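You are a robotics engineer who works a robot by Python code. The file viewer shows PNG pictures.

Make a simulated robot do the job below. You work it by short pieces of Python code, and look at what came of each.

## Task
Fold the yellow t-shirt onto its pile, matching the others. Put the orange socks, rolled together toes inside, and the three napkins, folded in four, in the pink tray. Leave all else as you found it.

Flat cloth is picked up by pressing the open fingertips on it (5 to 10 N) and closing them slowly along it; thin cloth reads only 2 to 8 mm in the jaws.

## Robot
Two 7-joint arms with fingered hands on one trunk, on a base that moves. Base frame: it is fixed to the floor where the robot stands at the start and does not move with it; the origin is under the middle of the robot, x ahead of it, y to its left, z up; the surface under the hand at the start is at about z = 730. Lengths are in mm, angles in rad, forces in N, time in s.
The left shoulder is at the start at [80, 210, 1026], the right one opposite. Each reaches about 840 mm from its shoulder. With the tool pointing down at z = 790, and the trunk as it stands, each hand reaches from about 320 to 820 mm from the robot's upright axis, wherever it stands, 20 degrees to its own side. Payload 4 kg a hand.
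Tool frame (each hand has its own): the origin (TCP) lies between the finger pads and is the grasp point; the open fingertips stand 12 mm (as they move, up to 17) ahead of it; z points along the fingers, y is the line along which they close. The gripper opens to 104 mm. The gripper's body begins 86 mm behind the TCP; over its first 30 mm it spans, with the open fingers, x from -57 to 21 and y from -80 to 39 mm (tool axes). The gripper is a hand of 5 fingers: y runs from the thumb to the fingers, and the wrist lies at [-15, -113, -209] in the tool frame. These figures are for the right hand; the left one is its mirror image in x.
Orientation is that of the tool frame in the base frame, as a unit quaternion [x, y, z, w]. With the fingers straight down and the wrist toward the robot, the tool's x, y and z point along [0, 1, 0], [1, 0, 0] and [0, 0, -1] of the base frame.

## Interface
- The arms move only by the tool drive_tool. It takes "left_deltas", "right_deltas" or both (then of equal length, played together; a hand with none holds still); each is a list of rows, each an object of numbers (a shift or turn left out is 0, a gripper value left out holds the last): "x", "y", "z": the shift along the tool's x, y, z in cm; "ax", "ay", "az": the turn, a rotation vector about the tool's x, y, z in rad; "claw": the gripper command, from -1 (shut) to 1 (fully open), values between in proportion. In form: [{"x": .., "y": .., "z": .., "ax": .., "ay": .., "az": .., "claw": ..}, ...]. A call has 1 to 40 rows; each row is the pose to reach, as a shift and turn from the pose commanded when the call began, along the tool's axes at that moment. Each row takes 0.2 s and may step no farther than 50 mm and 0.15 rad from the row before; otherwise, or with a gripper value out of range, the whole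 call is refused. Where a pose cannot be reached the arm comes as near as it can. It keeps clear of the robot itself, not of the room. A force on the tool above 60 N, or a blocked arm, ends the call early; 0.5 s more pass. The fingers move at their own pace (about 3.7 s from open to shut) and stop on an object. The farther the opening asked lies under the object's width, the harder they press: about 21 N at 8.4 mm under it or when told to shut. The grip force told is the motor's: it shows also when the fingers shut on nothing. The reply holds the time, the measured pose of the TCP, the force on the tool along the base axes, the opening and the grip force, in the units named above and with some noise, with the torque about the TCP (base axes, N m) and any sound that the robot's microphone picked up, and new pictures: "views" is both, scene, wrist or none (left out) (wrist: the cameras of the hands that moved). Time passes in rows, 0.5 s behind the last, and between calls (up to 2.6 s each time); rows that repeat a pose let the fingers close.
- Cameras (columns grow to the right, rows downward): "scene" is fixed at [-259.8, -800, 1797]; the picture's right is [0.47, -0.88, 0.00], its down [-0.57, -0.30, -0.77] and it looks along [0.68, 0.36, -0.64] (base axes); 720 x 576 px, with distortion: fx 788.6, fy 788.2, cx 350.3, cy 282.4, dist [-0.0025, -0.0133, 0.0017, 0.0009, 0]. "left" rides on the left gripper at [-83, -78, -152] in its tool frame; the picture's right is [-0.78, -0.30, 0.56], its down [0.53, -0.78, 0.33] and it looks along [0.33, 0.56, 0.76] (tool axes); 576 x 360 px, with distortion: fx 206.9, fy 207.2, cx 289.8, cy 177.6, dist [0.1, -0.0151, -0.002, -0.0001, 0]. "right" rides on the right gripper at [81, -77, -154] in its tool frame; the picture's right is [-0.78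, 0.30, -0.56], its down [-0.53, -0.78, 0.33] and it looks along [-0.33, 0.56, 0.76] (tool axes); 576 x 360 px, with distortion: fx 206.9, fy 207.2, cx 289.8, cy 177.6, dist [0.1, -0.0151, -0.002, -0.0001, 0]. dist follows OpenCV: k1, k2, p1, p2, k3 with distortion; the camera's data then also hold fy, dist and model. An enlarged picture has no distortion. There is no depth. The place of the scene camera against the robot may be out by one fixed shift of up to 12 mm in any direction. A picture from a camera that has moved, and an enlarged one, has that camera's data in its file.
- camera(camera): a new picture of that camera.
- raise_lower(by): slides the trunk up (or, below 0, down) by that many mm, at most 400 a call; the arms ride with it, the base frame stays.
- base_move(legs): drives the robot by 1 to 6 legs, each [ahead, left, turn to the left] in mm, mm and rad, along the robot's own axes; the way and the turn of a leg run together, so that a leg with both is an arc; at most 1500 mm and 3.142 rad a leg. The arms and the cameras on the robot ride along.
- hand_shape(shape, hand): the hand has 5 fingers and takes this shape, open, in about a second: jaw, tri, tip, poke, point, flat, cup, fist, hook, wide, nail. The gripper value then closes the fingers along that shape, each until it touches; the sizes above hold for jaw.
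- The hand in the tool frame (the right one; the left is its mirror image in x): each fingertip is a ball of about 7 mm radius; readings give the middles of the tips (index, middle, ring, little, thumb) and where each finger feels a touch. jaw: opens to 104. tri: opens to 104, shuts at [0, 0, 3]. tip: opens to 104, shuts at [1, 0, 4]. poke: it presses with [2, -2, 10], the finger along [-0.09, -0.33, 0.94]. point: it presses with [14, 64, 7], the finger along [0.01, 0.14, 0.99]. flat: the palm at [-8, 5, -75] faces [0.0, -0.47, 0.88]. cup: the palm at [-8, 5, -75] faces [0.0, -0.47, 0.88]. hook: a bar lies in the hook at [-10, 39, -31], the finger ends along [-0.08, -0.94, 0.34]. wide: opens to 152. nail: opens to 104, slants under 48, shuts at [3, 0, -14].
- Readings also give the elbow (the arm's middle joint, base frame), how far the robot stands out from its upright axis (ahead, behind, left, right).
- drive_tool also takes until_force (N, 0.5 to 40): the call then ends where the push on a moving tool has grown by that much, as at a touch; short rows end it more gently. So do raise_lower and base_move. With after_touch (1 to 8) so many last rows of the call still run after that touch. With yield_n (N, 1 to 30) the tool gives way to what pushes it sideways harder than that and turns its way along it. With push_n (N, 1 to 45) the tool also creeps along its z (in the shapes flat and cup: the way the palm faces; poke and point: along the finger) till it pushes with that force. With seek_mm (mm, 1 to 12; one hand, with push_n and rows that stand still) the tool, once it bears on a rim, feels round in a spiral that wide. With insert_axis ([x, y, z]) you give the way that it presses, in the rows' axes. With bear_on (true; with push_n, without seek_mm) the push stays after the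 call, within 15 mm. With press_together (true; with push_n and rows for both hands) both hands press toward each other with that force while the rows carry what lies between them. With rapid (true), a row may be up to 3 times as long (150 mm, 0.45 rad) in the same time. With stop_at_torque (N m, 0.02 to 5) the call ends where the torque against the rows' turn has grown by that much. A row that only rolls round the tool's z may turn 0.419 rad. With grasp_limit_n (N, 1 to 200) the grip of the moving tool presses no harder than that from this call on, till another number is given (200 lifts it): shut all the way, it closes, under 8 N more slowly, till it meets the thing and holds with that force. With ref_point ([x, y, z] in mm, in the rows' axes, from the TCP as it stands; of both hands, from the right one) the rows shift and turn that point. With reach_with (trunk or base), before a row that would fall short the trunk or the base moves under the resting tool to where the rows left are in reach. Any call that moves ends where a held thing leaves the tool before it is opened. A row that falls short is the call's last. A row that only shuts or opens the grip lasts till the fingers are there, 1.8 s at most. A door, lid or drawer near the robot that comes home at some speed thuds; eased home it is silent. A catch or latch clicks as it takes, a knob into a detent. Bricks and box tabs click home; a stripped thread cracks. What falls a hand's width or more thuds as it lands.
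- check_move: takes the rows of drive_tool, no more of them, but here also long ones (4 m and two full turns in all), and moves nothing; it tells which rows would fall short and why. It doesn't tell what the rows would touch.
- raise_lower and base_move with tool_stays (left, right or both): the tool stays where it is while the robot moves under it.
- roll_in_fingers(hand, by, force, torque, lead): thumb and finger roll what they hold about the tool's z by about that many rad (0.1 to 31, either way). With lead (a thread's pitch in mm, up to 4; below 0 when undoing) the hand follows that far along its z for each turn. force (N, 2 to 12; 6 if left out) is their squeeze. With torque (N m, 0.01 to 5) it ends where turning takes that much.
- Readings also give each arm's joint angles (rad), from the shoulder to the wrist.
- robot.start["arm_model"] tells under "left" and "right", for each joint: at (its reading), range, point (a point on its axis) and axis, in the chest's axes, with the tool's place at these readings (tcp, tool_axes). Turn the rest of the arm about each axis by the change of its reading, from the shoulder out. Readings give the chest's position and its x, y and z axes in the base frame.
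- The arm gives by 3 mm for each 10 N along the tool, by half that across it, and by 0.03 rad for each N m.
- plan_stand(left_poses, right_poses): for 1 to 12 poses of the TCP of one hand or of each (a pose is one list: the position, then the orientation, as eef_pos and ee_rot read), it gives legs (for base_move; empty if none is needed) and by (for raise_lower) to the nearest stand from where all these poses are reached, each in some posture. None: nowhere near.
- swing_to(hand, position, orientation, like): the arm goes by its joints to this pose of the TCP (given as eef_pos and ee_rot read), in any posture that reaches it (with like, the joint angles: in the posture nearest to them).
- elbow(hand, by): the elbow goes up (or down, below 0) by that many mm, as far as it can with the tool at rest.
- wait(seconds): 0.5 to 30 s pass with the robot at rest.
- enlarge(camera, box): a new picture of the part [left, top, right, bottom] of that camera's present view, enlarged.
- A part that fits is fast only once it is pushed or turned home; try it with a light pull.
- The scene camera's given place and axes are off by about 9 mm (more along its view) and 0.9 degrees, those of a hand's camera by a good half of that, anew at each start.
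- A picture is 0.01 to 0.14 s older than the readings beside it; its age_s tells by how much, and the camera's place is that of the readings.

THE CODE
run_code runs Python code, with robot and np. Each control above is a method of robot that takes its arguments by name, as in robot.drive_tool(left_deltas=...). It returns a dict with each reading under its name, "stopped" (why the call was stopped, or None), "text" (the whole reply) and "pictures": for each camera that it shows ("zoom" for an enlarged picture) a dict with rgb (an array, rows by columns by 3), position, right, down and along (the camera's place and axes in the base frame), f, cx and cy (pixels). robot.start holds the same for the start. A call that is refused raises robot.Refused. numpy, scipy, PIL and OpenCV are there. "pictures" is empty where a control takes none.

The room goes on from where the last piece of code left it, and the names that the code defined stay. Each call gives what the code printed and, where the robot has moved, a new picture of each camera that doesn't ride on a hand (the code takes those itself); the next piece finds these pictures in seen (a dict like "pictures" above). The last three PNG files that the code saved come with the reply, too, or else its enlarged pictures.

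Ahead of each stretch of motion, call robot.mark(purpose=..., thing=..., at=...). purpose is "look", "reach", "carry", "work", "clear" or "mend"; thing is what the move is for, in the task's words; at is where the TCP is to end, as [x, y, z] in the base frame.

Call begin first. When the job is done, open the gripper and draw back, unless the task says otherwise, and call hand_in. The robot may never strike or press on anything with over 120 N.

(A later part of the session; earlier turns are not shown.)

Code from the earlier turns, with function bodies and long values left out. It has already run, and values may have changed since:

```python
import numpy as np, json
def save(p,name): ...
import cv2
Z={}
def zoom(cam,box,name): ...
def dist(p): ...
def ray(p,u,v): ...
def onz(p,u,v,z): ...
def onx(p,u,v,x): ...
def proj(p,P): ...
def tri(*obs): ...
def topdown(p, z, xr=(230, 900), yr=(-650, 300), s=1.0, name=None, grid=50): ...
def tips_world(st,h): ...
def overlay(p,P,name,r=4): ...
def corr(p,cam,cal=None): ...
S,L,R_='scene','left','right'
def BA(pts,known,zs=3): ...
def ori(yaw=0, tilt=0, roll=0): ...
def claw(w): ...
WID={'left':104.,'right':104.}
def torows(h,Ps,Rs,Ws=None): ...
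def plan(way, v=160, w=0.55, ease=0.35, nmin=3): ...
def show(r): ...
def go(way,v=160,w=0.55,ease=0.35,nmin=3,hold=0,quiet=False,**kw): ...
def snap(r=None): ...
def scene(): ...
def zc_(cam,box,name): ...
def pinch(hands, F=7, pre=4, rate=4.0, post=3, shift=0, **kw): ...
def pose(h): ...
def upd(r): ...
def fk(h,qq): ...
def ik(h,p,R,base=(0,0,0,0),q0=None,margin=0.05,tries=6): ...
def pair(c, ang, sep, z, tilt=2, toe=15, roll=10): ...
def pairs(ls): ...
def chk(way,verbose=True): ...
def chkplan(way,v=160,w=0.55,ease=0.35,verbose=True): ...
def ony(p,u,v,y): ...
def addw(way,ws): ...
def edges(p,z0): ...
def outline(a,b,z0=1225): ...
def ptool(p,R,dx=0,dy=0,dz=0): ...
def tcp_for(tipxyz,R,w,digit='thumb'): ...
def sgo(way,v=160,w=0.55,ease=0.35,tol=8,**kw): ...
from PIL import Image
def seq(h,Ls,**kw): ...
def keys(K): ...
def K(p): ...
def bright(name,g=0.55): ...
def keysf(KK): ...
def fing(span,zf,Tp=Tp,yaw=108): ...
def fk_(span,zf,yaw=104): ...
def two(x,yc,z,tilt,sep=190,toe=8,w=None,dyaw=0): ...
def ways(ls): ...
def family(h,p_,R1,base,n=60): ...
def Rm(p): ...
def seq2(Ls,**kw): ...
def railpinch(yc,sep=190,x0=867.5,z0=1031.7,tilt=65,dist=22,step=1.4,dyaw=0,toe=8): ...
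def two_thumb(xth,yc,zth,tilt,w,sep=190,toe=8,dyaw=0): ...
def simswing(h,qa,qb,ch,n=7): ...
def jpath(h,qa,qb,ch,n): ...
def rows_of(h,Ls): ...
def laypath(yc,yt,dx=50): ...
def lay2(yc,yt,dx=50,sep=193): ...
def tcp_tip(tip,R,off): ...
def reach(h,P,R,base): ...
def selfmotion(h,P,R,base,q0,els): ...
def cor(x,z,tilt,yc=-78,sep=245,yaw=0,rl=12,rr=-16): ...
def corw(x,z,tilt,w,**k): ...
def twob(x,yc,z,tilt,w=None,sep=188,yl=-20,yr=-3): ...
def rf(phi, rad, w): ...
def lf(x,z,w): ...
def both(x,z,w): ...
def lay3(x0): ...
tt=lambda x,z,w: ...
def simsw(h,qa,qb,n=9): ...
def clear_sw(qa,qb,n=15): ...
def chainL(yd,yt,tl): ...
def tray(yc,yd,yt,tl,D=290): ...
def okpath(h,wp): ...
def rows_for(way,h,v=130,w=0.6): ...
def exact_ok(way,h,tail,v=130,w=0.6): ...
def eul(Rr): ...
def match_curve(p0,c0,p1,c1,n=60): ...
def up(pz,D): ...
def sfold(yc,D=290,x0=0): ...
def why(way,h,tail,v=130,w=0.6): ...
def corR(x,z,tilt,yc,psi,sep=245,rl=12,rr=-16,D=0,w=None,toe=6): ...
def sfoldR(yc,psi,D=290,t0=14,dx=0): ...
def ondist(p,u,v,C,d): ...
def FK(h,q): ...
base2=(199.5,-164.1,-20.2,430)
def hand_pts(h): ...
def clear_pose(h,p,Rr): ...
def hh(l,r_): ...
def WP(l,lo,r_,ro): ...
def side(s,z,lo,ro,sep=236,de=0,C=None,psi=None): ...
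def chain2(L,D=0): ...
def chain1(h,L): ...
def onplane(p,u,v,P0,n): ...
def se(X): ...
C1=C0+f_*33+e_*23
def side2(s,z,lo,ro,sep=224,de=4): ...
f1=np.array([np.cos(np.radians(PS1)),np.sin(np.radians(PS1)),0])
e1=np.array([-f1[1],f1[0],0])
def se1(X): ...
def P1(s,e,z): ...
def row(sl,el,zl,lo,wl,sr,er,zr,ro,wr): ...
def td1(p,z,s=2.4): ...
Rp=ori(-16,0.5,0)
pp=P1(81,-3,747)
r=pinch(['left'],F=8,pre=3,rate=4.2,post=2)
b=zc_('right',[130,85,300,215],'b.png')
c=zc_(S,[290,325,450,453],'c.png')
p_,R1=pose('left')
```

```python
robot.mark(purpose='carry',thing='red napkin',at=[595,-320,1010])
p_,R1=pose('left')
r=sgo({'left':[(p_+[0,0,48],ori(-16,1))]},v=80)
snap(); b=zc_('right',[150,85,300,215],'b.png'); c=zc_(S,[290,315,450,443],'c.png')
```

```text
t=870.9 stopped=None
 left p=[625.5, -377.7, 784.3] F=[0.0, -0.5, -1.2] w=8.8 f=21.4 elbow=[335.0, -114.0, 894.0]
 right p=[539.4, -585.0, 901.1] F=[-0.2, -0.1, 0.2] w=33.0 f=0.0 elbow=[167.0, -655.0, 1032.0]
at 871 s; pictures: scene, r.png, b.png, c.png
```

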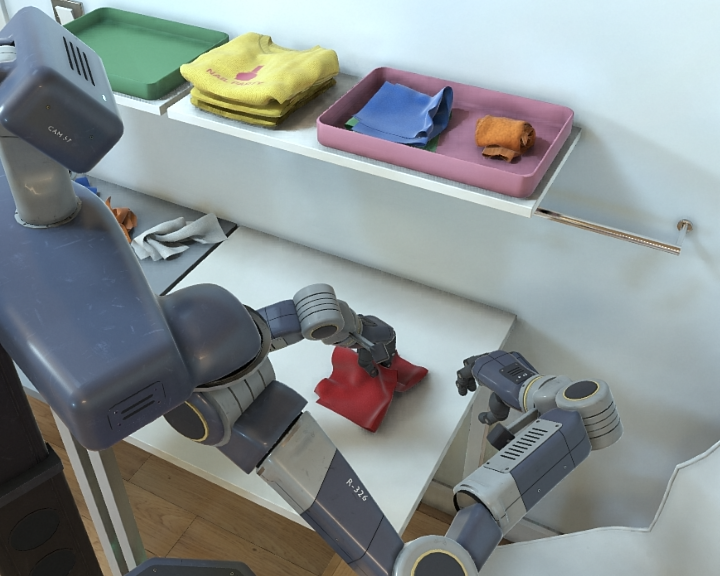

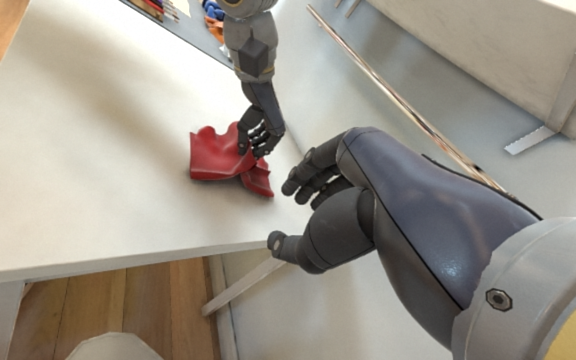

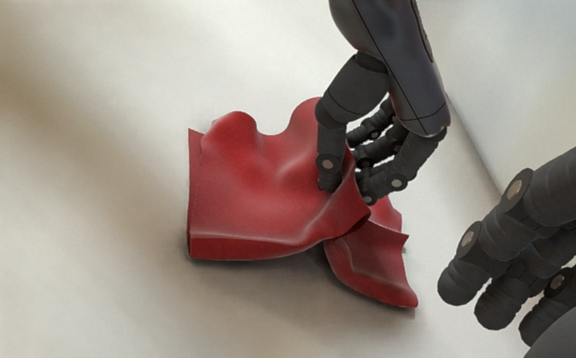

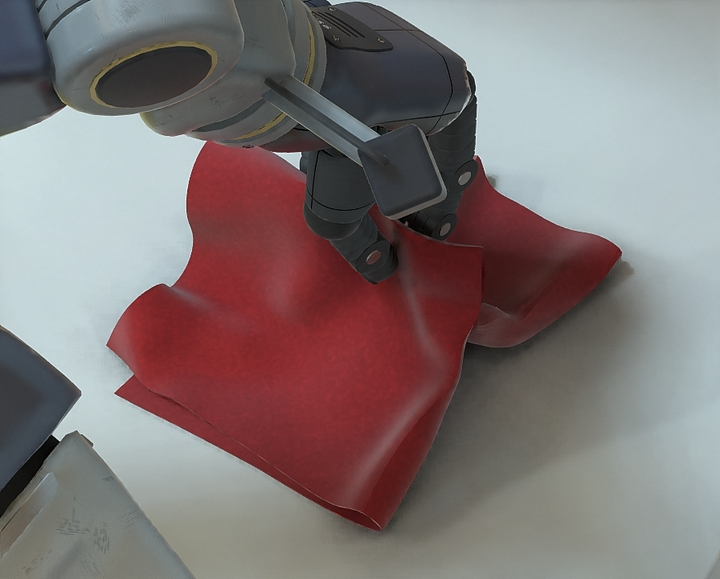

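```python
a=zc_('left',[200,120,480,360],'a.png')
Image.fromarray(np.hstack([td1(b,732,2),td1(c,732,2),td1(Z['left'],732,2)])).save('t.png')
b2=zc_('right',[215,140,285,205],'b2.png'); bright('b2.png',1.6)
print(r['left_fingertips'])
```

```text
[[-5.9, 13.9, 4.3], [11.8, 13.4, 2.6], [28.0, 8.4, -0.1], [42.9, 10.1, -12.6], [-0.7, -1.2, -0.5]]
at 871 s; pictures: a.png, t.png, b2.png
```

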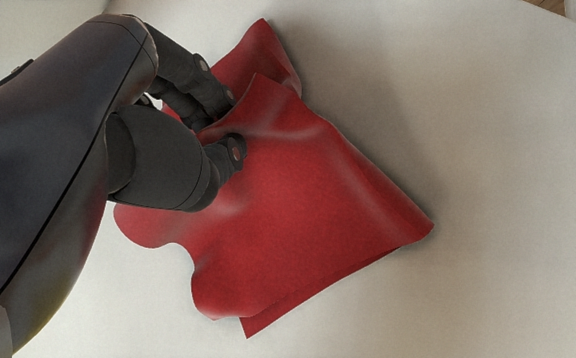

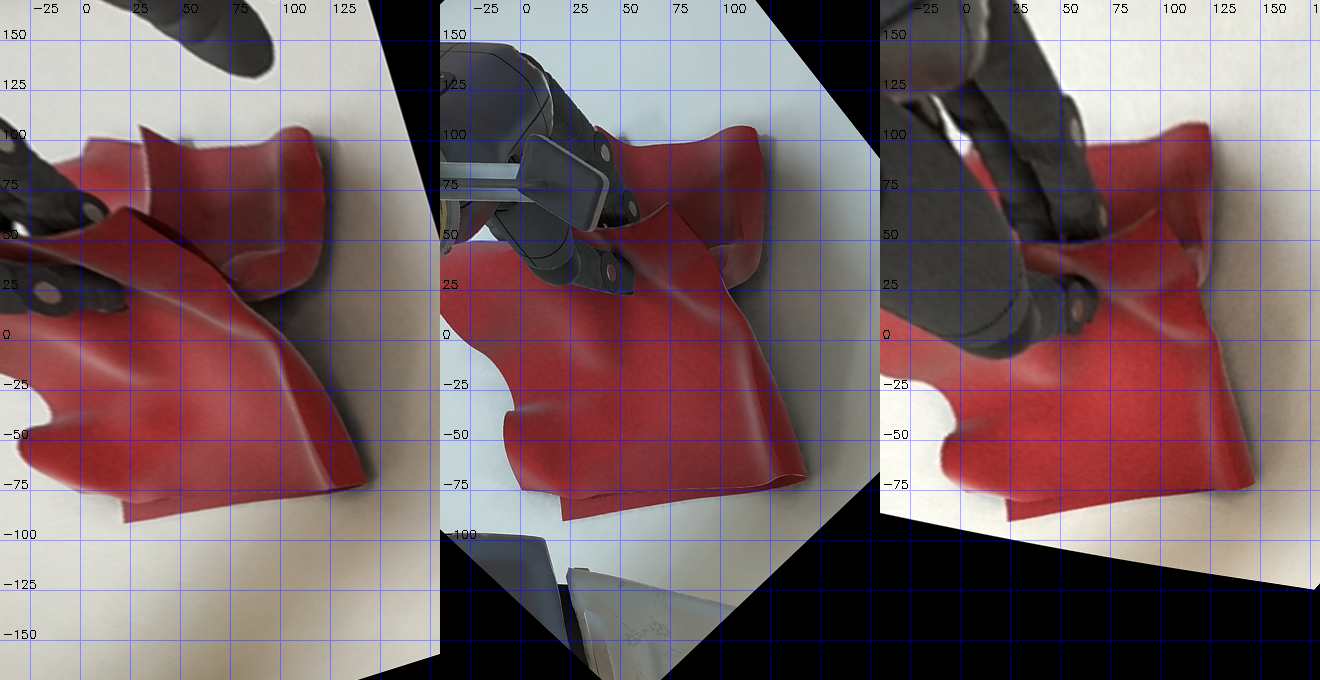

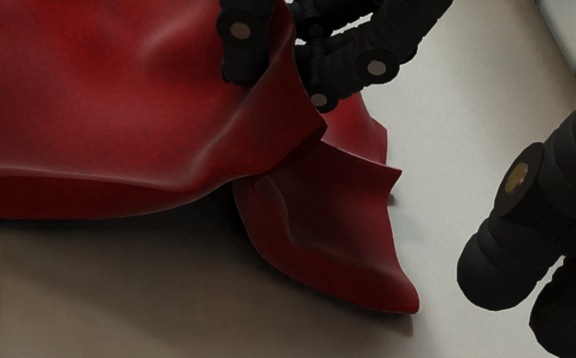

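```python
r=sgo({'left':[([622,-375,825],ori(-16,2)),([612,-362,872],ori(-13,5))]},v=90)
snap(); b=zc_('right',[150,70,300,210],'b.png'); c=zc_(S,[290,290,450,418],'c.png'); a=zc_('left',[220,110,480,350],'a.png')
```

```text
t=873.1 stopped=None
 left p=[611.9, -361.1, 872.0] F=[0.7, -2.9, -1.4] w=7.9 f=21.1 elbow=[331.0, -123.0, 898.0]
 right p=[539.5, -585.0, 900.9] F=[-0.4, -0.1, 0.3] w=33.0 f=0.0 elbow=[167.0, -655.0, 1032.0]
at 874 s; pictures: scene, b.png, c.png, a.png
```

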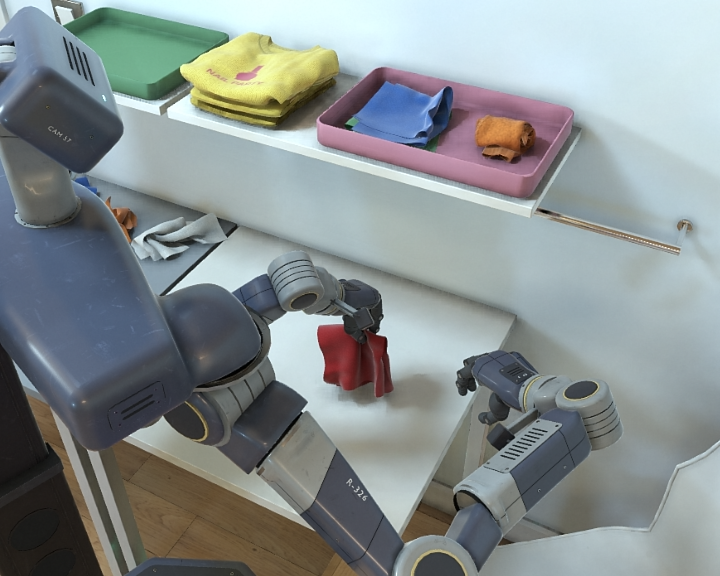

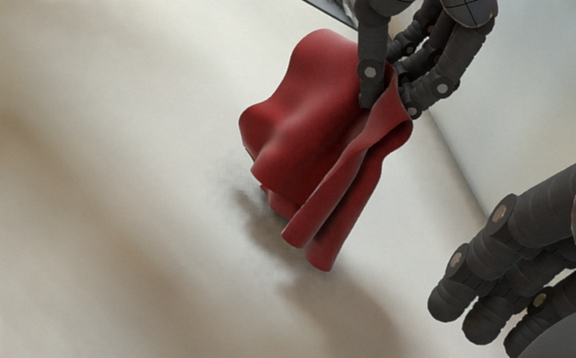

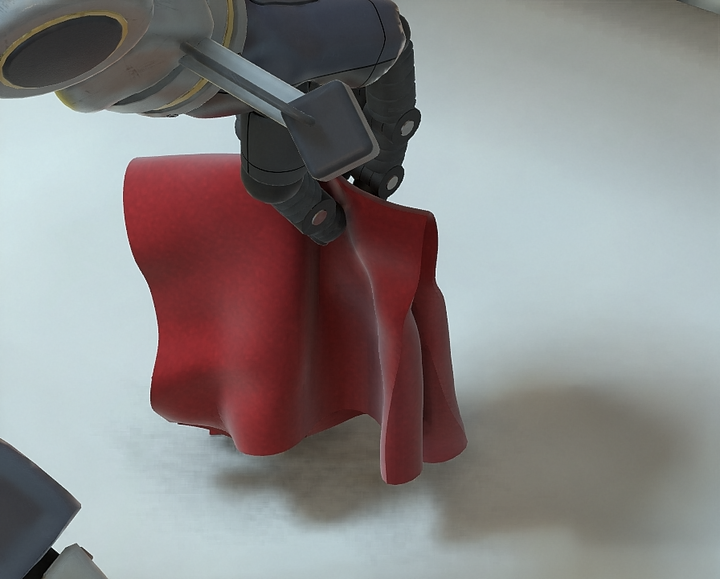

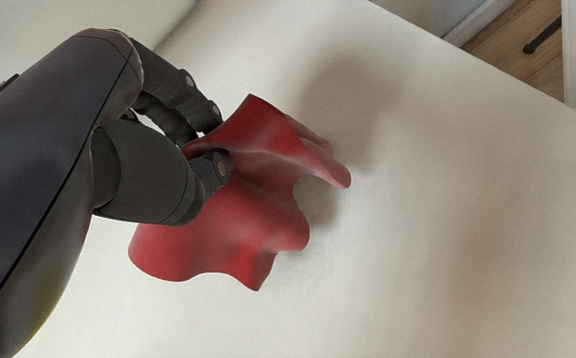

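```python
way={'left':[([600,-340,935],ori(-9,9)),([595,-315,1010],ori(-5,12))],'right':[([560,-588,950],ori(42,22),26),([585,-580,1010],ori(22,22),14)]}
tl=tray(-320,-3,12,20,D=285)
print(why(way,'left',tl),why(way,'right',[([700,-540,1000],ori(20,24)),([820,-420,985],ori(15,28)),([870,-385,905],ori(15,28))])[:200])
robot.mark(purpose='carry',thing='red napkin',at=[595,-315,1010])
r=sgo(way,v=130,w=0.6)
snap(); c=zc_(S,[280,230,440,390],'c.png')
```

```text
ok ok
t=876.5 stopped=None
 left p=[594.6, -315.5, 1010.3] F=[0.0, 0.1, 0.2] w=7.7 f=20.6 elbow=[328.0, -181.0, 934.0]
 right p=[585.8, -579.5, 1010.2] F=[-2.6, 0.9, -2.6] w=14.7 f=0.2 elbow=[129.0, -671.0, 1092.0]
at 877 s; pictures: scene, l.png, r.png, c.png
```

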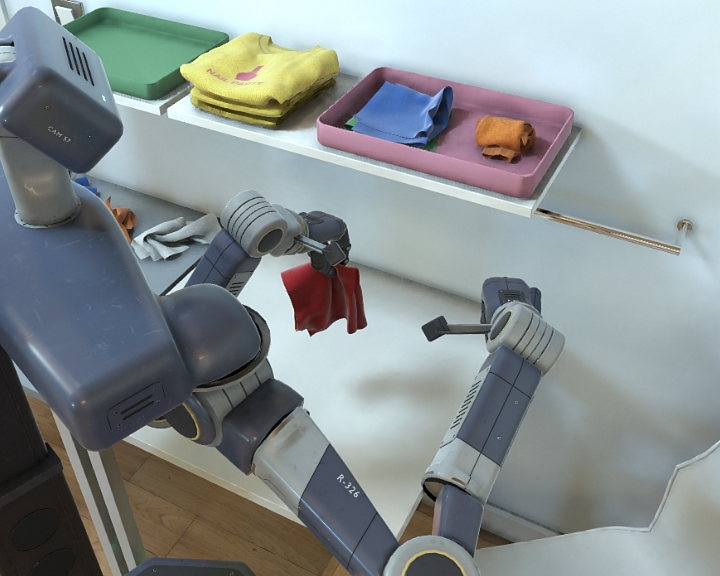

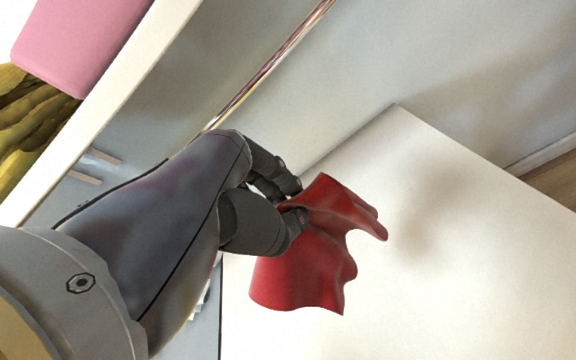

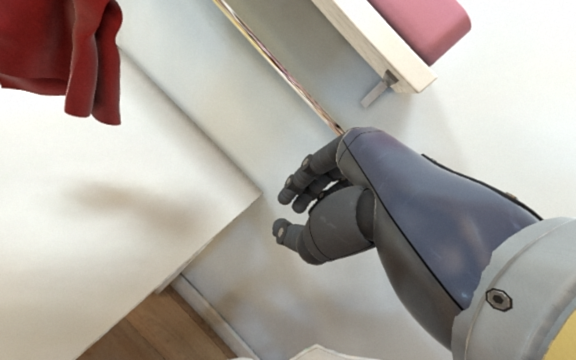

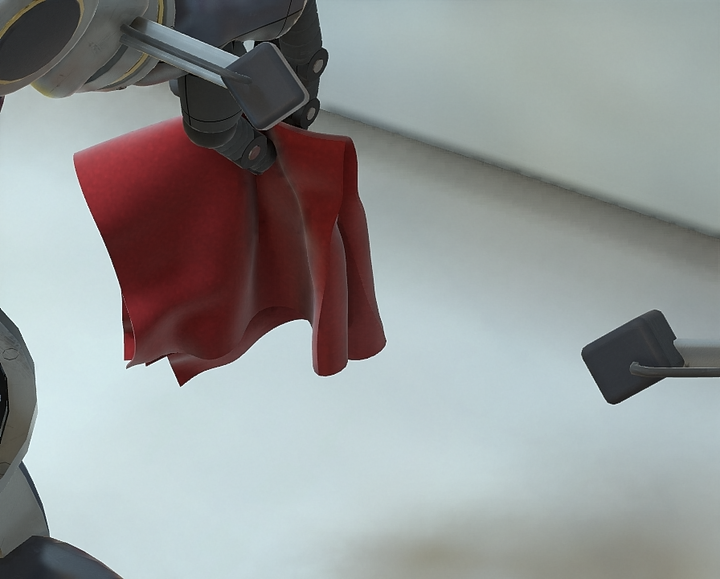

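```python
SB=zc_(S,[345,65,475,169],'c.png')
robot.mark(purpose='carry',thing='red napkin',at=[595,-315,1295])
r=upd(robot.raise_lower(by=285)); show(r); print(r['chest position'])
snap(); save(SB,'c.png')
```

```text
t=881.2 stopped=None
 left p=[595.0, -316.8, 1294.2] F=[0.8, -0.8, -3.4] w=7.7 f=21.5 elbow=[326.0, -181.0, 1219.0]
 right p=[585.4, -580.3, 1294.2] F=[-1.1, 0.2, -0.3] w=15.2 f=0.0 elbow=[128.0, -671.0, 1378.0]
[199.3, -168.2, 1454.1]
at 881 s; pictures: scene, l.png, r.png, c.png
```

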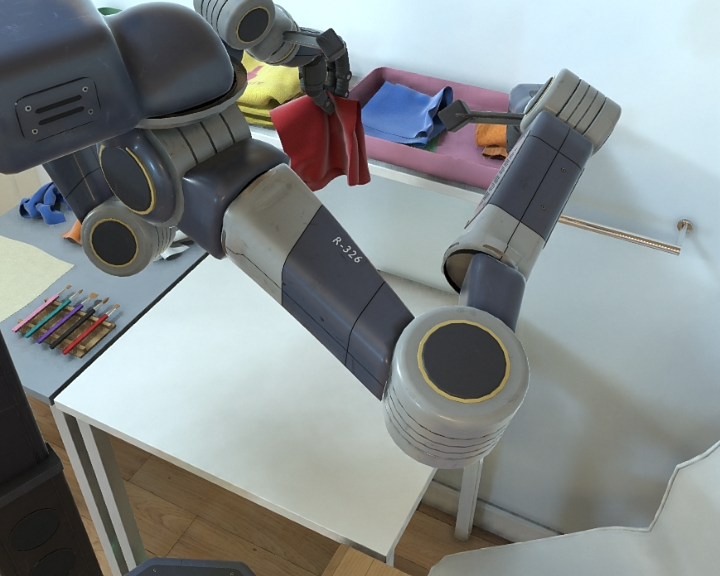

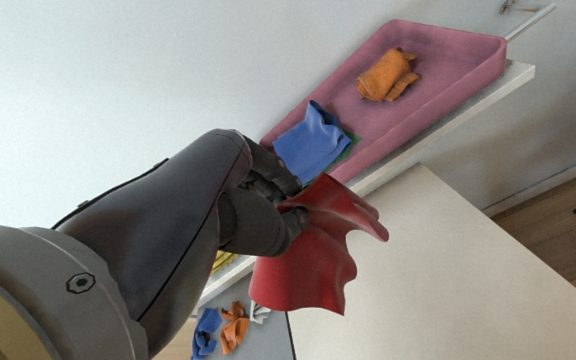

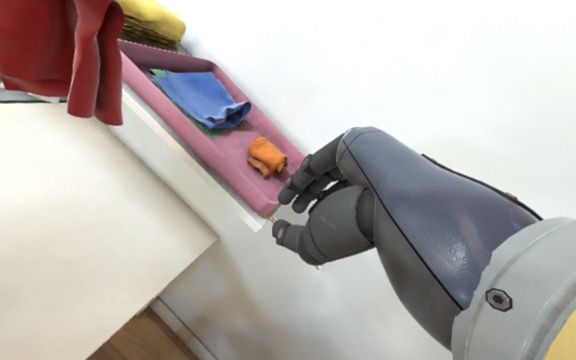

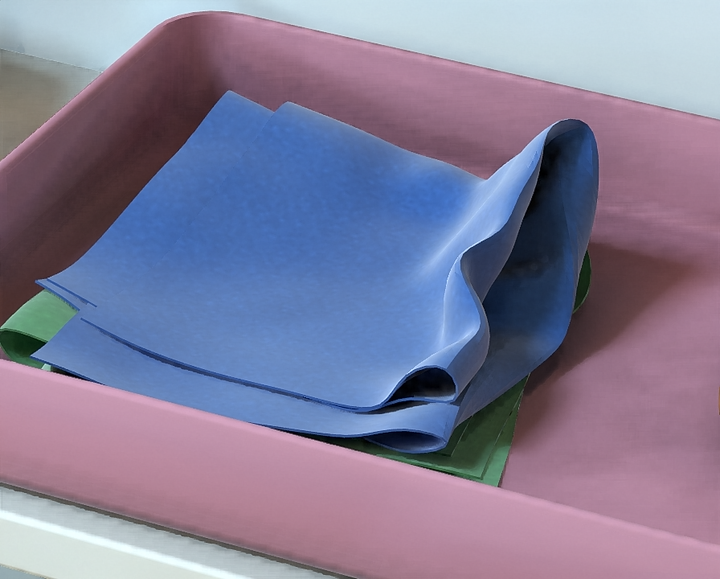

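```python
a=zc_('left',[268,88,368,188],'a.png'); b=zc_('right',[165,65,265,140],'b.png'); bright('b.png',1.15)
```

```text
at 881 s; pictures: a.png, b.png
```

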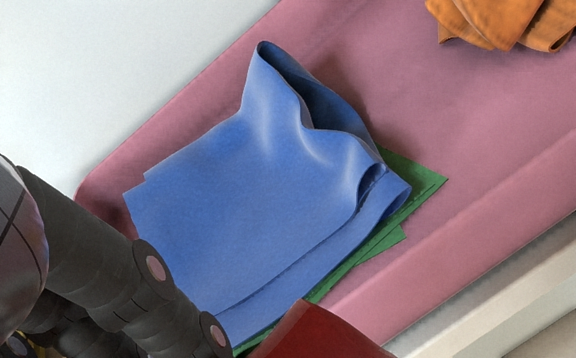

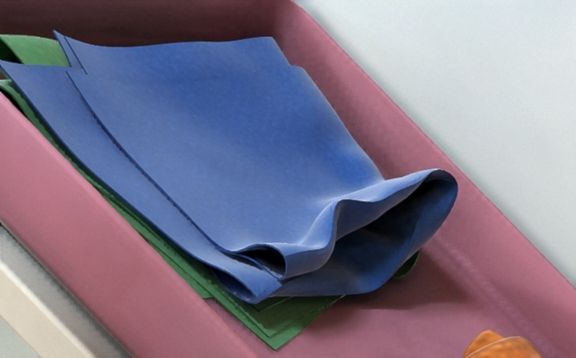

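```python
for nm,ua,ub,us in (('peak',(264,41),(441,169),(570,120)),('wave',(303,127),(338,202),(463,252)),('loop',(378,165),(270,247),(435,368)),('far left',(124,194),(272,37),(230,91)),('far left2',(145,173),(303,68),(288,102)),('valley',(240,112),(385,180),(487,180)),('lower near',(410,190),(255,303),(440,448)),('green near',(447,178),(277,350),(499,486))):
    print(nm,tri((a,*ua),(b,*ub)),tri((a,*ua),(b,*ub),(SB,*us)))
```

```text
peak (array([ 845.8, -387.1, 1229.8]), [1.7, 1.7]) (array([ 848. , -387.3, 1229. ]), [1.2, 2.3, 1.3])
wave (array([ 803.4, -376.5, 1204.3]), [0.9, 0.9]) (array([ 802.9, -376.6, 1205.2]), [0.4, 1.4, 1.1])
loop (array([ 747. , -391.9, 1202.6]), [1.3, 1.3]) (array([ 747.9, -391.9, 1201.6]), [1.4, 1.3, 0.8])
far left (array([ 879.8, -268.7, 1198.5]), [0.1, 0.1]) (array([ 879.6, -268.3, 1198.6]), [0.5, 0.4, 0.8])
far left2 (array([ 886.6, -285.5, 1195.8]), [0.3, 0.3]) (array([ 885.9, -285.2, 1196.1]), [0.6, 0.6, 1.1])
valley (array([ 879.2, -353. , 1188.9]), [0.3, 0.3]) (array([ 879. , -352.9, 1189.1]), [0.3, 0.3, 0.2])
lower near (array([ 748.8, -396.7, 1178.3]), [0.7, 0.7]) (array([ 748.5, -396.3, 1177.8]), [1.3, 0.2, 1.4])
green near (array([ 750.2, -412.9, 1169. ]), [0.5, 0.5]) (array([ 750.3, -412.8, 1168.7]), [0.7, 0.4, 0.3])
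at 881 s; pictures: none, as the robot has not moved
```

```python
Rf=ori(12,4,0); wf=10
def tipc(P,Rr=Rf,w=wf): return np.array(P,float)-Rr.apply([-3,w/2+7.5,4])   # between index and middle tips
wa=[([690,-500,1295],ori(18,14),10),(tipc([790,-395,1262]),ori(14,7),10),(tipc([812,-381,1226]),Rf,10)]
wb=[(tipc([835,-381,1216]),Rf,10),(tipc([860,-381,1206]),Rf,10),(tipc([874,-381,1196]),Rf,10)]
L0=pose('left')
for w_ in wa+wb: print(np.round(w_[0]),hh(L0,(np.array(w_[0],float),w_[1])))
print(why({'right':wa+wb},'right',[(tipc([874,-381,1186]),Rf),(tipc([870,-385,1250]),Rf),([720,-540,1290],ori(18,14))],v=120))
```

```text
[ 690 -500 1295] 43
[ 777. -395. 1265.] 22
[ 799. -381. 1229.] 46
[ 822. -381. 1219.] 66
[ 847. -381. 1209.] 88
[ 861. -381. 1199.] 100
ok
at 881 s; pictures: scene
```

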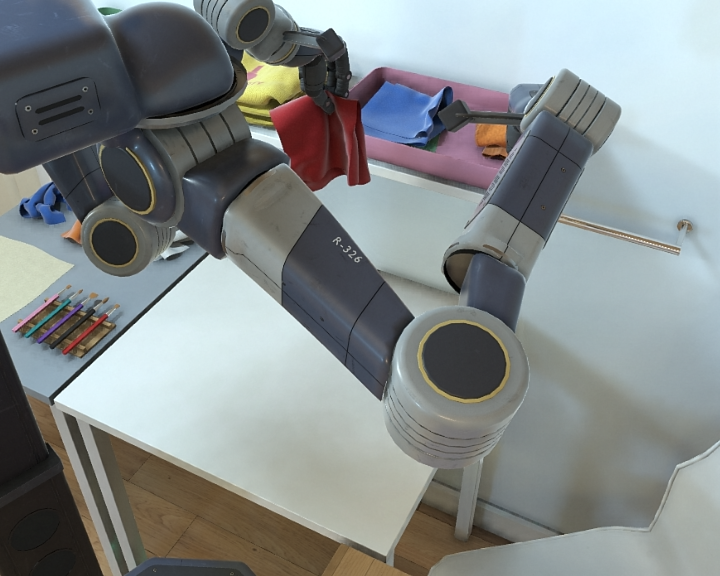

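```python
Rf=ori(4,4,0)
wa=[([715,-545,1295],ori(14,14),10),(tipc([808,-432,1268],Rf),ori(6,7),10),(tipc([813,-381,1228],Rf),Rf,10)]
wb=[(tipc([835,-381,1216],Rf),Rf,10),(tipc([860,-381,1206],Rf),Rf,10),(tipc([874,-381,1196],Rf),Rf,10)]
out=plan({'right':wa},130,0.6); print(min(hh(L0,(p_,R_x)) for p_,R_x in zip(out['right'][0],out['right'][1])))
robot.mark(purpose='mend',thing='blue napkin',at=[float(v) for v in wb[-1][0]])
r=sgo({'right':wa},v=130,w=0.6)
r=sgo({'right':wb},v=45)
a=zc_('left',[268,88,368,188],'a.png'); b=zc_('right',[170,130,400,330],'b.png')
```

```text
46
t=884.7 stopped=None
 left p=[595.0, -315.7, 1295.1] F=[0.9, -0.7, -0.5] w=7.7 f=20.6 elbow=[325.0, -181.0, 1220.0]
 right p=[801.7, -379.3, 1231.5] F=[0.7, 0.5, -1.4] w=9.7 f=0.0 elbow=[432.0, -579.0, 1470.0]
t=887.1 stopped=None
 left p=[594.9, -315.7, 1295.1] F=[1.0, -0.5, -0.5] w=7.7 f=21.4 elbow=[325.0, -181.0, 1220.0]
 right p=[861.0, -378.4, 1199.5] F=[-1.3, 0.7, 0.5] w=9.7 f=0.0 elbow=[463.0, -533.0, 1437.0]
at 887 s; pictures: scene, a.png, b.png
```

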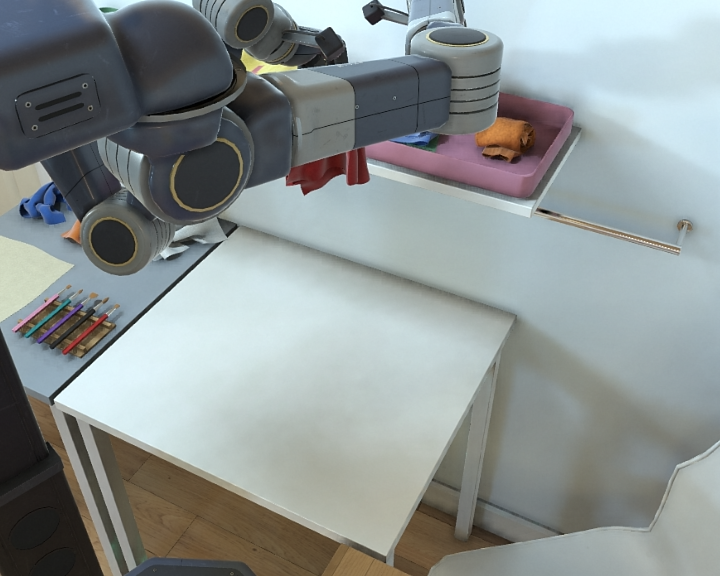

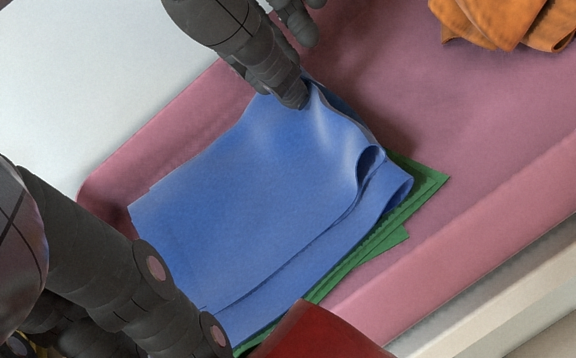

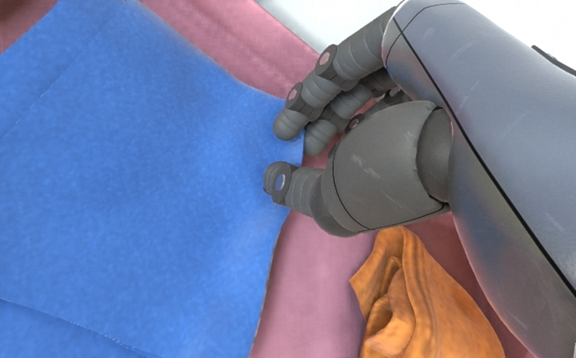

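```python
p_,R1=pose('right')
r=sgo({'right':[(p_+[3,2,-11],Rf,10)]},v=40)
robot.mark(purpose='clear',thing='blue napkin',at=[640,-590,1290])
r=sgo({'right':[(p_+[3,0,25],Rf,10),(p_+[-15,-45,75],ori(6,8),16)]},v=110)
a=zc_('left',[268,88,368,188],'a.png'); snap()
```

```text
t=888.3 stopped=None
 left p=[595.0, -315.8, 1295.1] F=[0.9, -0.8, -0.5] w=7.7 f=21.3 elbow=[325.0, -182.0, 1219.0]
 right p=[864.0, -376.4, 1187.9] F=[-0.1, 0.1, 0.3] w=9.7 f=0.0 elbow=[466.0, -527.0, 1434.0]
t=890.1 stopped=None
 left p=[595.0, -316.0, 1295.1] F=[-0.1, -0.8, -0.7] w=7.7 f=20.7 elbow=[325.0, -182.0, 1219.0]
 right p=[846.0, -423.2, 1275.2] F=[-1.5, 2.0, 0.7] w=15.0 f=0.0 elbow=[432.0, -580.0, 1471.0]
at 890 s; pictures: scene, a.png, l.png, r.png
```

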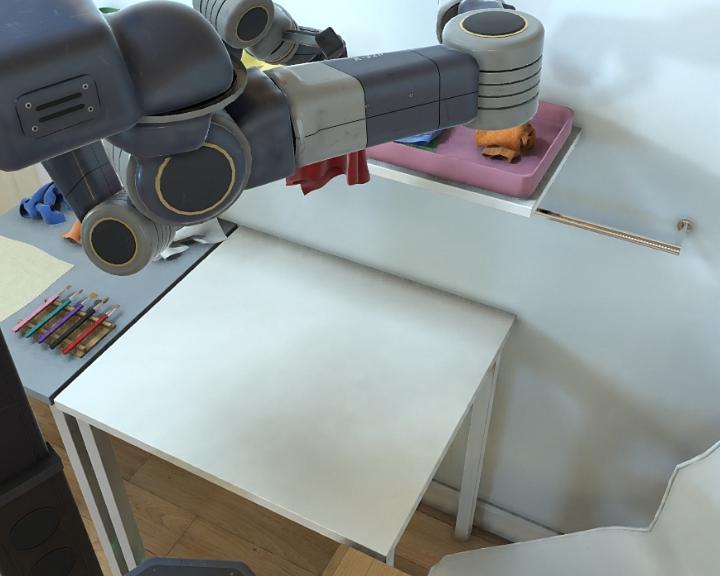

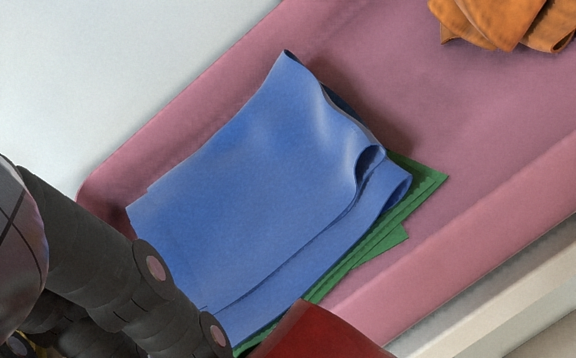

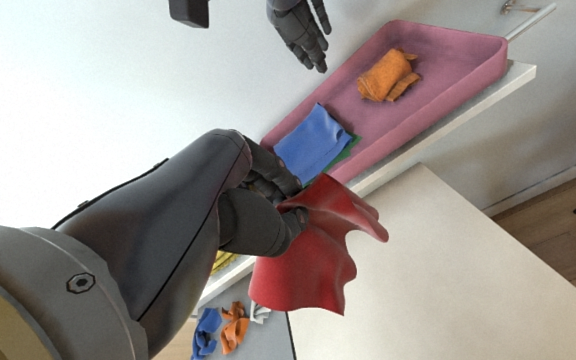

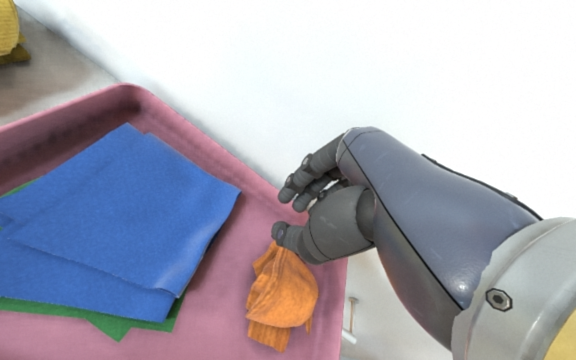

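```python
print(tri((a,286,50),(Z['right'],241,190)))
yc=-346
wl=[([605,-322,1296],ori(-5,12)),([655,-340,1296],ori(-3,13)),([742,yc,1281],ori(-2,16)),([803,yc,1256],ori(-2,21)),([851,yc,1223],ori(-2,24))]
wr=[([790,-540,1290],ori(14,12),24),([720,-605,1295],ori(28,18),34),([690,-620,1295],ori(38,22),44),([680,-622,1295],ori(42,23),52),([675,-622,1295],ori(44,24),58)]
way={'left':wl,'right':wr}
out=plan(way,100,0.5); print(min(hh((pl,Rl_),(pr,Rr_)) for pl,Rl_,pr,Rr_ in zip(out['left'][0],out['left'][1],out['right'][0],out['right'][1])),len(out['left'][0]))
print(chkplan(way,100,0.5))
q0=np.array(r['left_joint angles'])
for p_,R_x in wl:
    e,q0,el=ik('left',p_,R_x,base2,q0=q0,tries=1); print(e,q0,el,FK('left',q0)[2][5].round())
```

```text
(array([ 894.8, -392.2, 1191.5]), [2.0, 2.0])
95 24
True
0.0 [-1.25  0.76  0.47  1.88 -1.08 -1.77  0.4 ] [ 331. -185. 1224.] [ 454. -294. 1477.]
0.0 [-1.15  0.83  0.49  1.73 -1.05 -1.66  0.43] [ 352. -202. 1238.] [ 497. -317. 1475.]
0.0 [-0.97  0.87  0.53  1.53 -0.98 -1.44  0.44] [ 390. -206. 1247.] [ 577. -325. 1451.]
0.0 [-0.86  0.84  0.54  1.39 -0.96 -1.21  0.5 ] [ 411. -195. 1241.] [ 624. -324. 1410.]
0.0 [-0.77  0.83  0.54  1.23 -0.97 -1.02  0.58] [ 429. -186. 1239.] [ 661. -326. 1368.]
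at 890 s; pictures: scene
```

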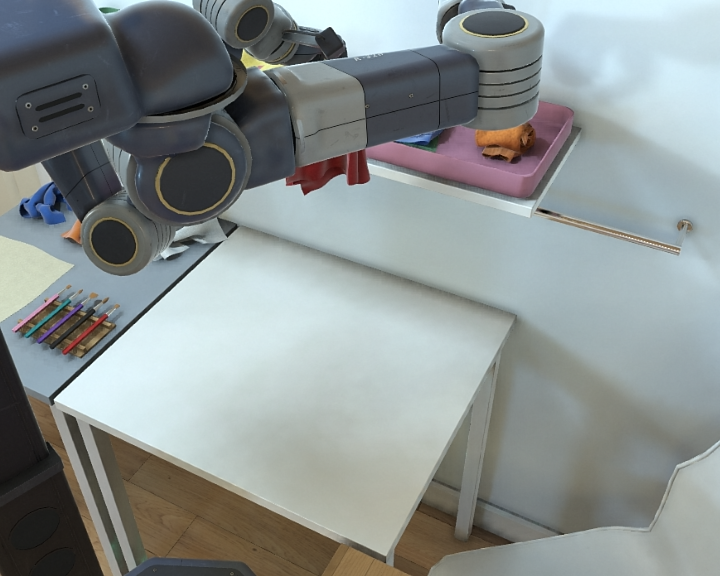

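```python
wl=[([605,-322,1293],ori(-5,12)),([655,-340,1280],ori(-3,13)),([742,yc,1265],ori(-2,16)),([803,yc,1246],ori(-2,21)),([851,yc,1223],ori(-2,24))]
way={'left':wl,'right':wr}
robot.mark(purpose='carry',thing='red napkin',at=[851,yc,1223])
r=sgo(way,v=100,w=0.5)
snap(); a=zc_('left',[200,110,480,360],'a.png')
u=proj(Z['right'],np.array([[810,-330,1200.]]))[0]; b=zc_('right',[int(u[0]-70),int(max(0,u[1]-60)),int(u[0]+70),int(max(0,u[1]-60)+110)],'b.png')
```

```text
t=896.0 stopped=None
 left p=[851.4, -345.1, 1223.3] F=[-2.3, -1.5, -0.4] w=7.9 f=20.7 elbow=[427.0, -185.0, 1235.0]
 right p=[675.0, -623.5, 1294.3] F=[-1.2, -0.6, -0.9] w=57.0 f=0.1 elbow=[268.0, -670.0, 1371.0]
at 896 s; pictures: scene, r.png, a.png, b.png
```

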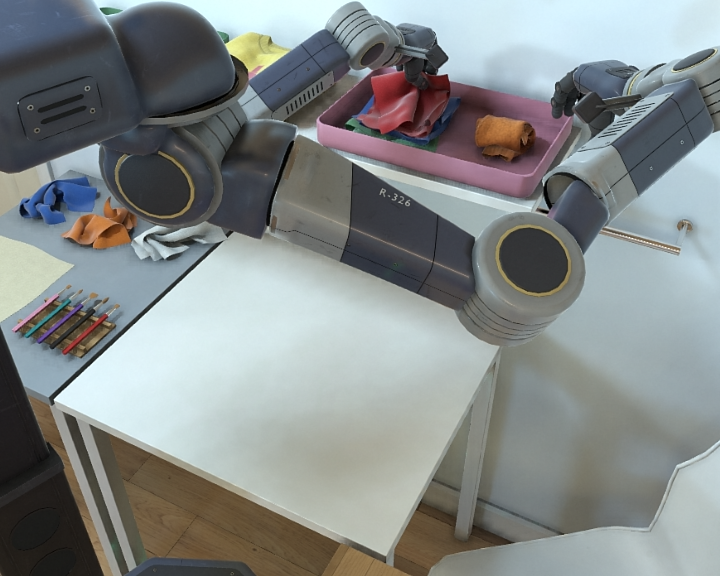

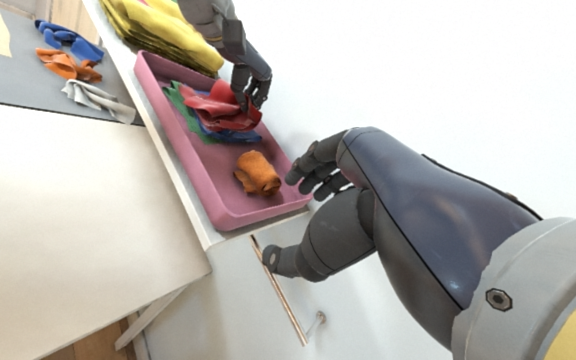

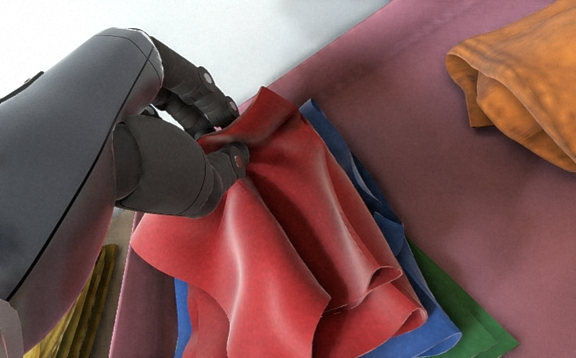

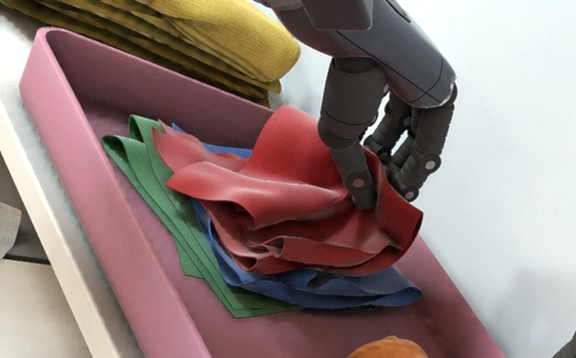

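```python
c=zc_(S,[335,55,475,167],'c.png'); a=zc_('left',[220,150,440,360],'a.png')
print(r['left_fingertips'])
```

```text
[[-7.5, 14.5, 4.5], [11.3, 12.0, 2.3], [28.0, 8.4, -0.1], [43.4, 9.1, -12.1], [-2.2, -0.9, 0.4]]
at 896 s; pictures: c.png, a.png
```

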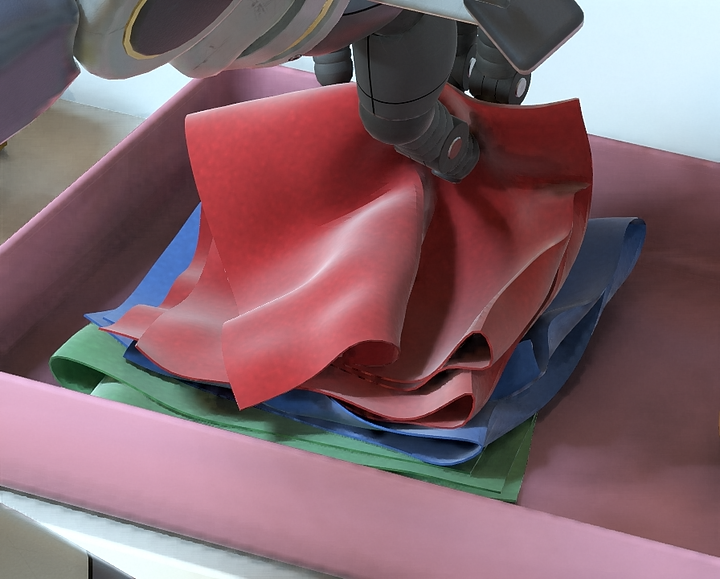

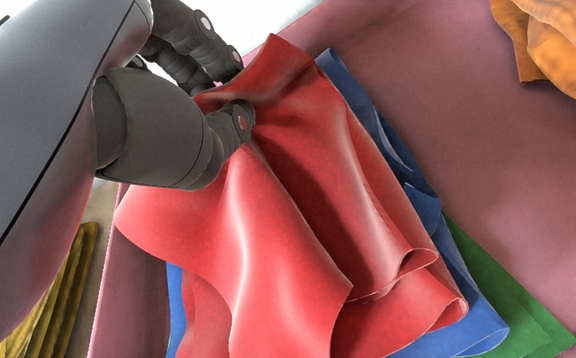

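```python
for nm,us,ua,ub in (('free loop',(187,115),(113,218),(280,105)),('closed',(579,99),(272,33),(422,212)),('top corner',(240,409),None,(166,183)),('pleat',(398,350),(352,287),(255,222)),('near loop',(488,350),(436,255),(280,245)),('low loop',(470,410),(467,308),(245,268)),('low free',(101,328),None,(160,120)),('blue C',(642,220),(328,49),(420,292))):
    obs=[(c,*us),(b,*ub)]+([(a,*ua)] if ua else [])
    print(nm,tri(*obs))
print(pose('left')[0]+pose('left')[1].apply([-2.2,-0.9,0.4]))
```

```text
free loop (array([ 832.5, -261.5, 1222.6]), [1.8, 3.7, 2.2])
closed (array([ 857.3, -383.9, 1245.8]), [0.8, 0.2, 0.7])
top corner (array([ 741.8, -325.7, 1182.5]), [0.7, 0.7])
pleat (array([ 774.8, -363.1, 1195.6]), [1.0, 1.3, 1.8])
near loop (array([ 769.7, -394.2, 1206.2]), [1.4, 1.2, 2.0])
low loop (array([ 761.2, -392.4, 1187.5]), [1.2, 2.6, 2.1])
low free (array([ 757.4, -270.6, 1188.3]), [0.4, 0.4])
blue C (array([ 892.7, -394.9, 1192.6]), [0.5, 0.3, 0.8])
[ 850.66 -347.28 1222.57]
at 896 s; pictures: none, as the robot has not moved
```

```python
p0,R0=pose('left'); th=p0+R0.apply([0,-(6/2+7.5),2.5]); print(th)
KK=[(0,th,-2,24,2.),(6,th+[6,2,0],-8,24,28)]
Ls=keys(KK); print([np.round(l[0]) for l in Ls])
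robot.mark(purpose='carry',thing='red napkin',at=[float(v) for v in Ls[-1][0]])
r=seq('left',Ls)
c=zc_(S,[335,55,475,167],'c.png'); a=zc_('left',[220,130,440,360],'a.png'); b=zc_('right',[145,45,285,155],'b.png')
```

```text
[ 842.84 -344.8  1216.73]
[array([ 853., -345., 1223.]), array([ 856., -345., 1224.]), array([ 858., -345., 1225.]), array([ 861., -345., 1226.]), array([ 864., -345., 1227.]), array([ 867., -345., 1228.])]
t=897.6 stopped=None
 left p=[867.7, -345.3, 1227.7] F=[-0.3, -1.1, -0.4] w=25.3 f=0.1 elbow=[439.0, -183.0, 1238.0]
 right p=[674.9, -623.4, 1294.4] F=[-1.1, -0.8, -0.9] w=57.0 f=0.0 elbow=[268.0, -670.0, 1371.0]
at 898 s; pictures: scene, c.png, a.png, b.png
```

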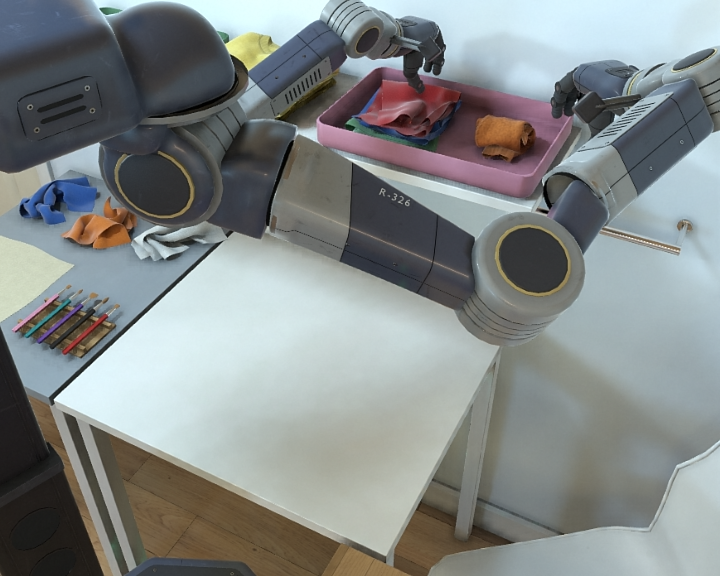

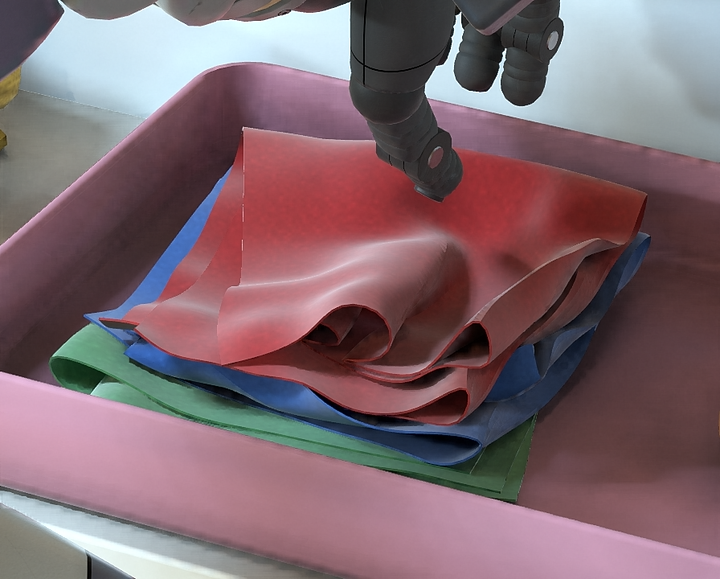

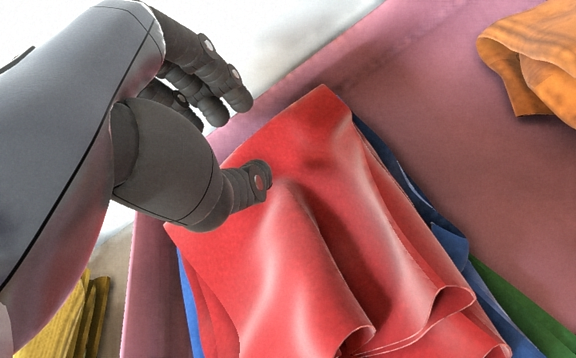

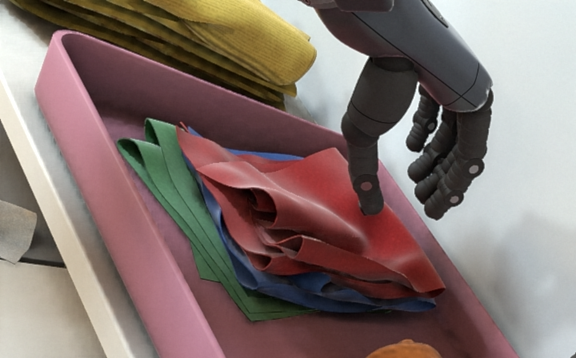

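```python
for nm,us,ua,ub in (('free loop',(244,127),(164,224),(335,148)),('closed',(647,194),(323,84),(445,288)),('top corner',(219,365),None,(198,168)),('ruck top',(355,305),(360,327),(262,187)),('ruck right',(391,340),(376,332),(277,208)),('near loop top',(477,323),(447,287),(297,237)),('near loop',(491,350),(475,297),(300,252)),('low free',(100,320),None,(181,122)),('green near',(516,502),None,(252,320))):
    obs=[(c,*us),(b,*ub)]+([(a,*ua)] if ua else [])
    print(nm,tri(*obs))
c2=zc_(S,[355,100,445,150],'c2.png'); bright('c2.png',1.2); b2=zc_('right',[175,75,255,135],'b2.png'); bright('b2.png',1.3)
```

```text
free loop (array([ 870.8, -264.6, 1204.8]), [0.6, 0.9, 1.5])
closed (array([ 894.4, -395.6, 1200.8]), [0.9, 0.3, 0.7])
top corner (array([ 754. , -312.6, 1188.2]), [0.9, 0.9])
ruck top (array([ 770.3, -353.7, 1210.5]), [3.9, 5.2, 8.9])
ruck right (array([ 774.1, -360.8, 1202.6]), [4.1, 4.1, 2.2])
near loop top (array([ 772.7, -388.7, 1210.9]), [0.7, 2.1, 2.5])
near loop (array([ 771.6, -394.3, 1205. ]), [1.1, 0.9, 0.6])
low free (array([ 761.3, -268.2, 1188.7]), [0.5, 0.5])
green near (array([ 753.7, -411.4, 1167.5]), [0.8, 0.8])
at 898 s; pictures: c2.png, b2.png
```

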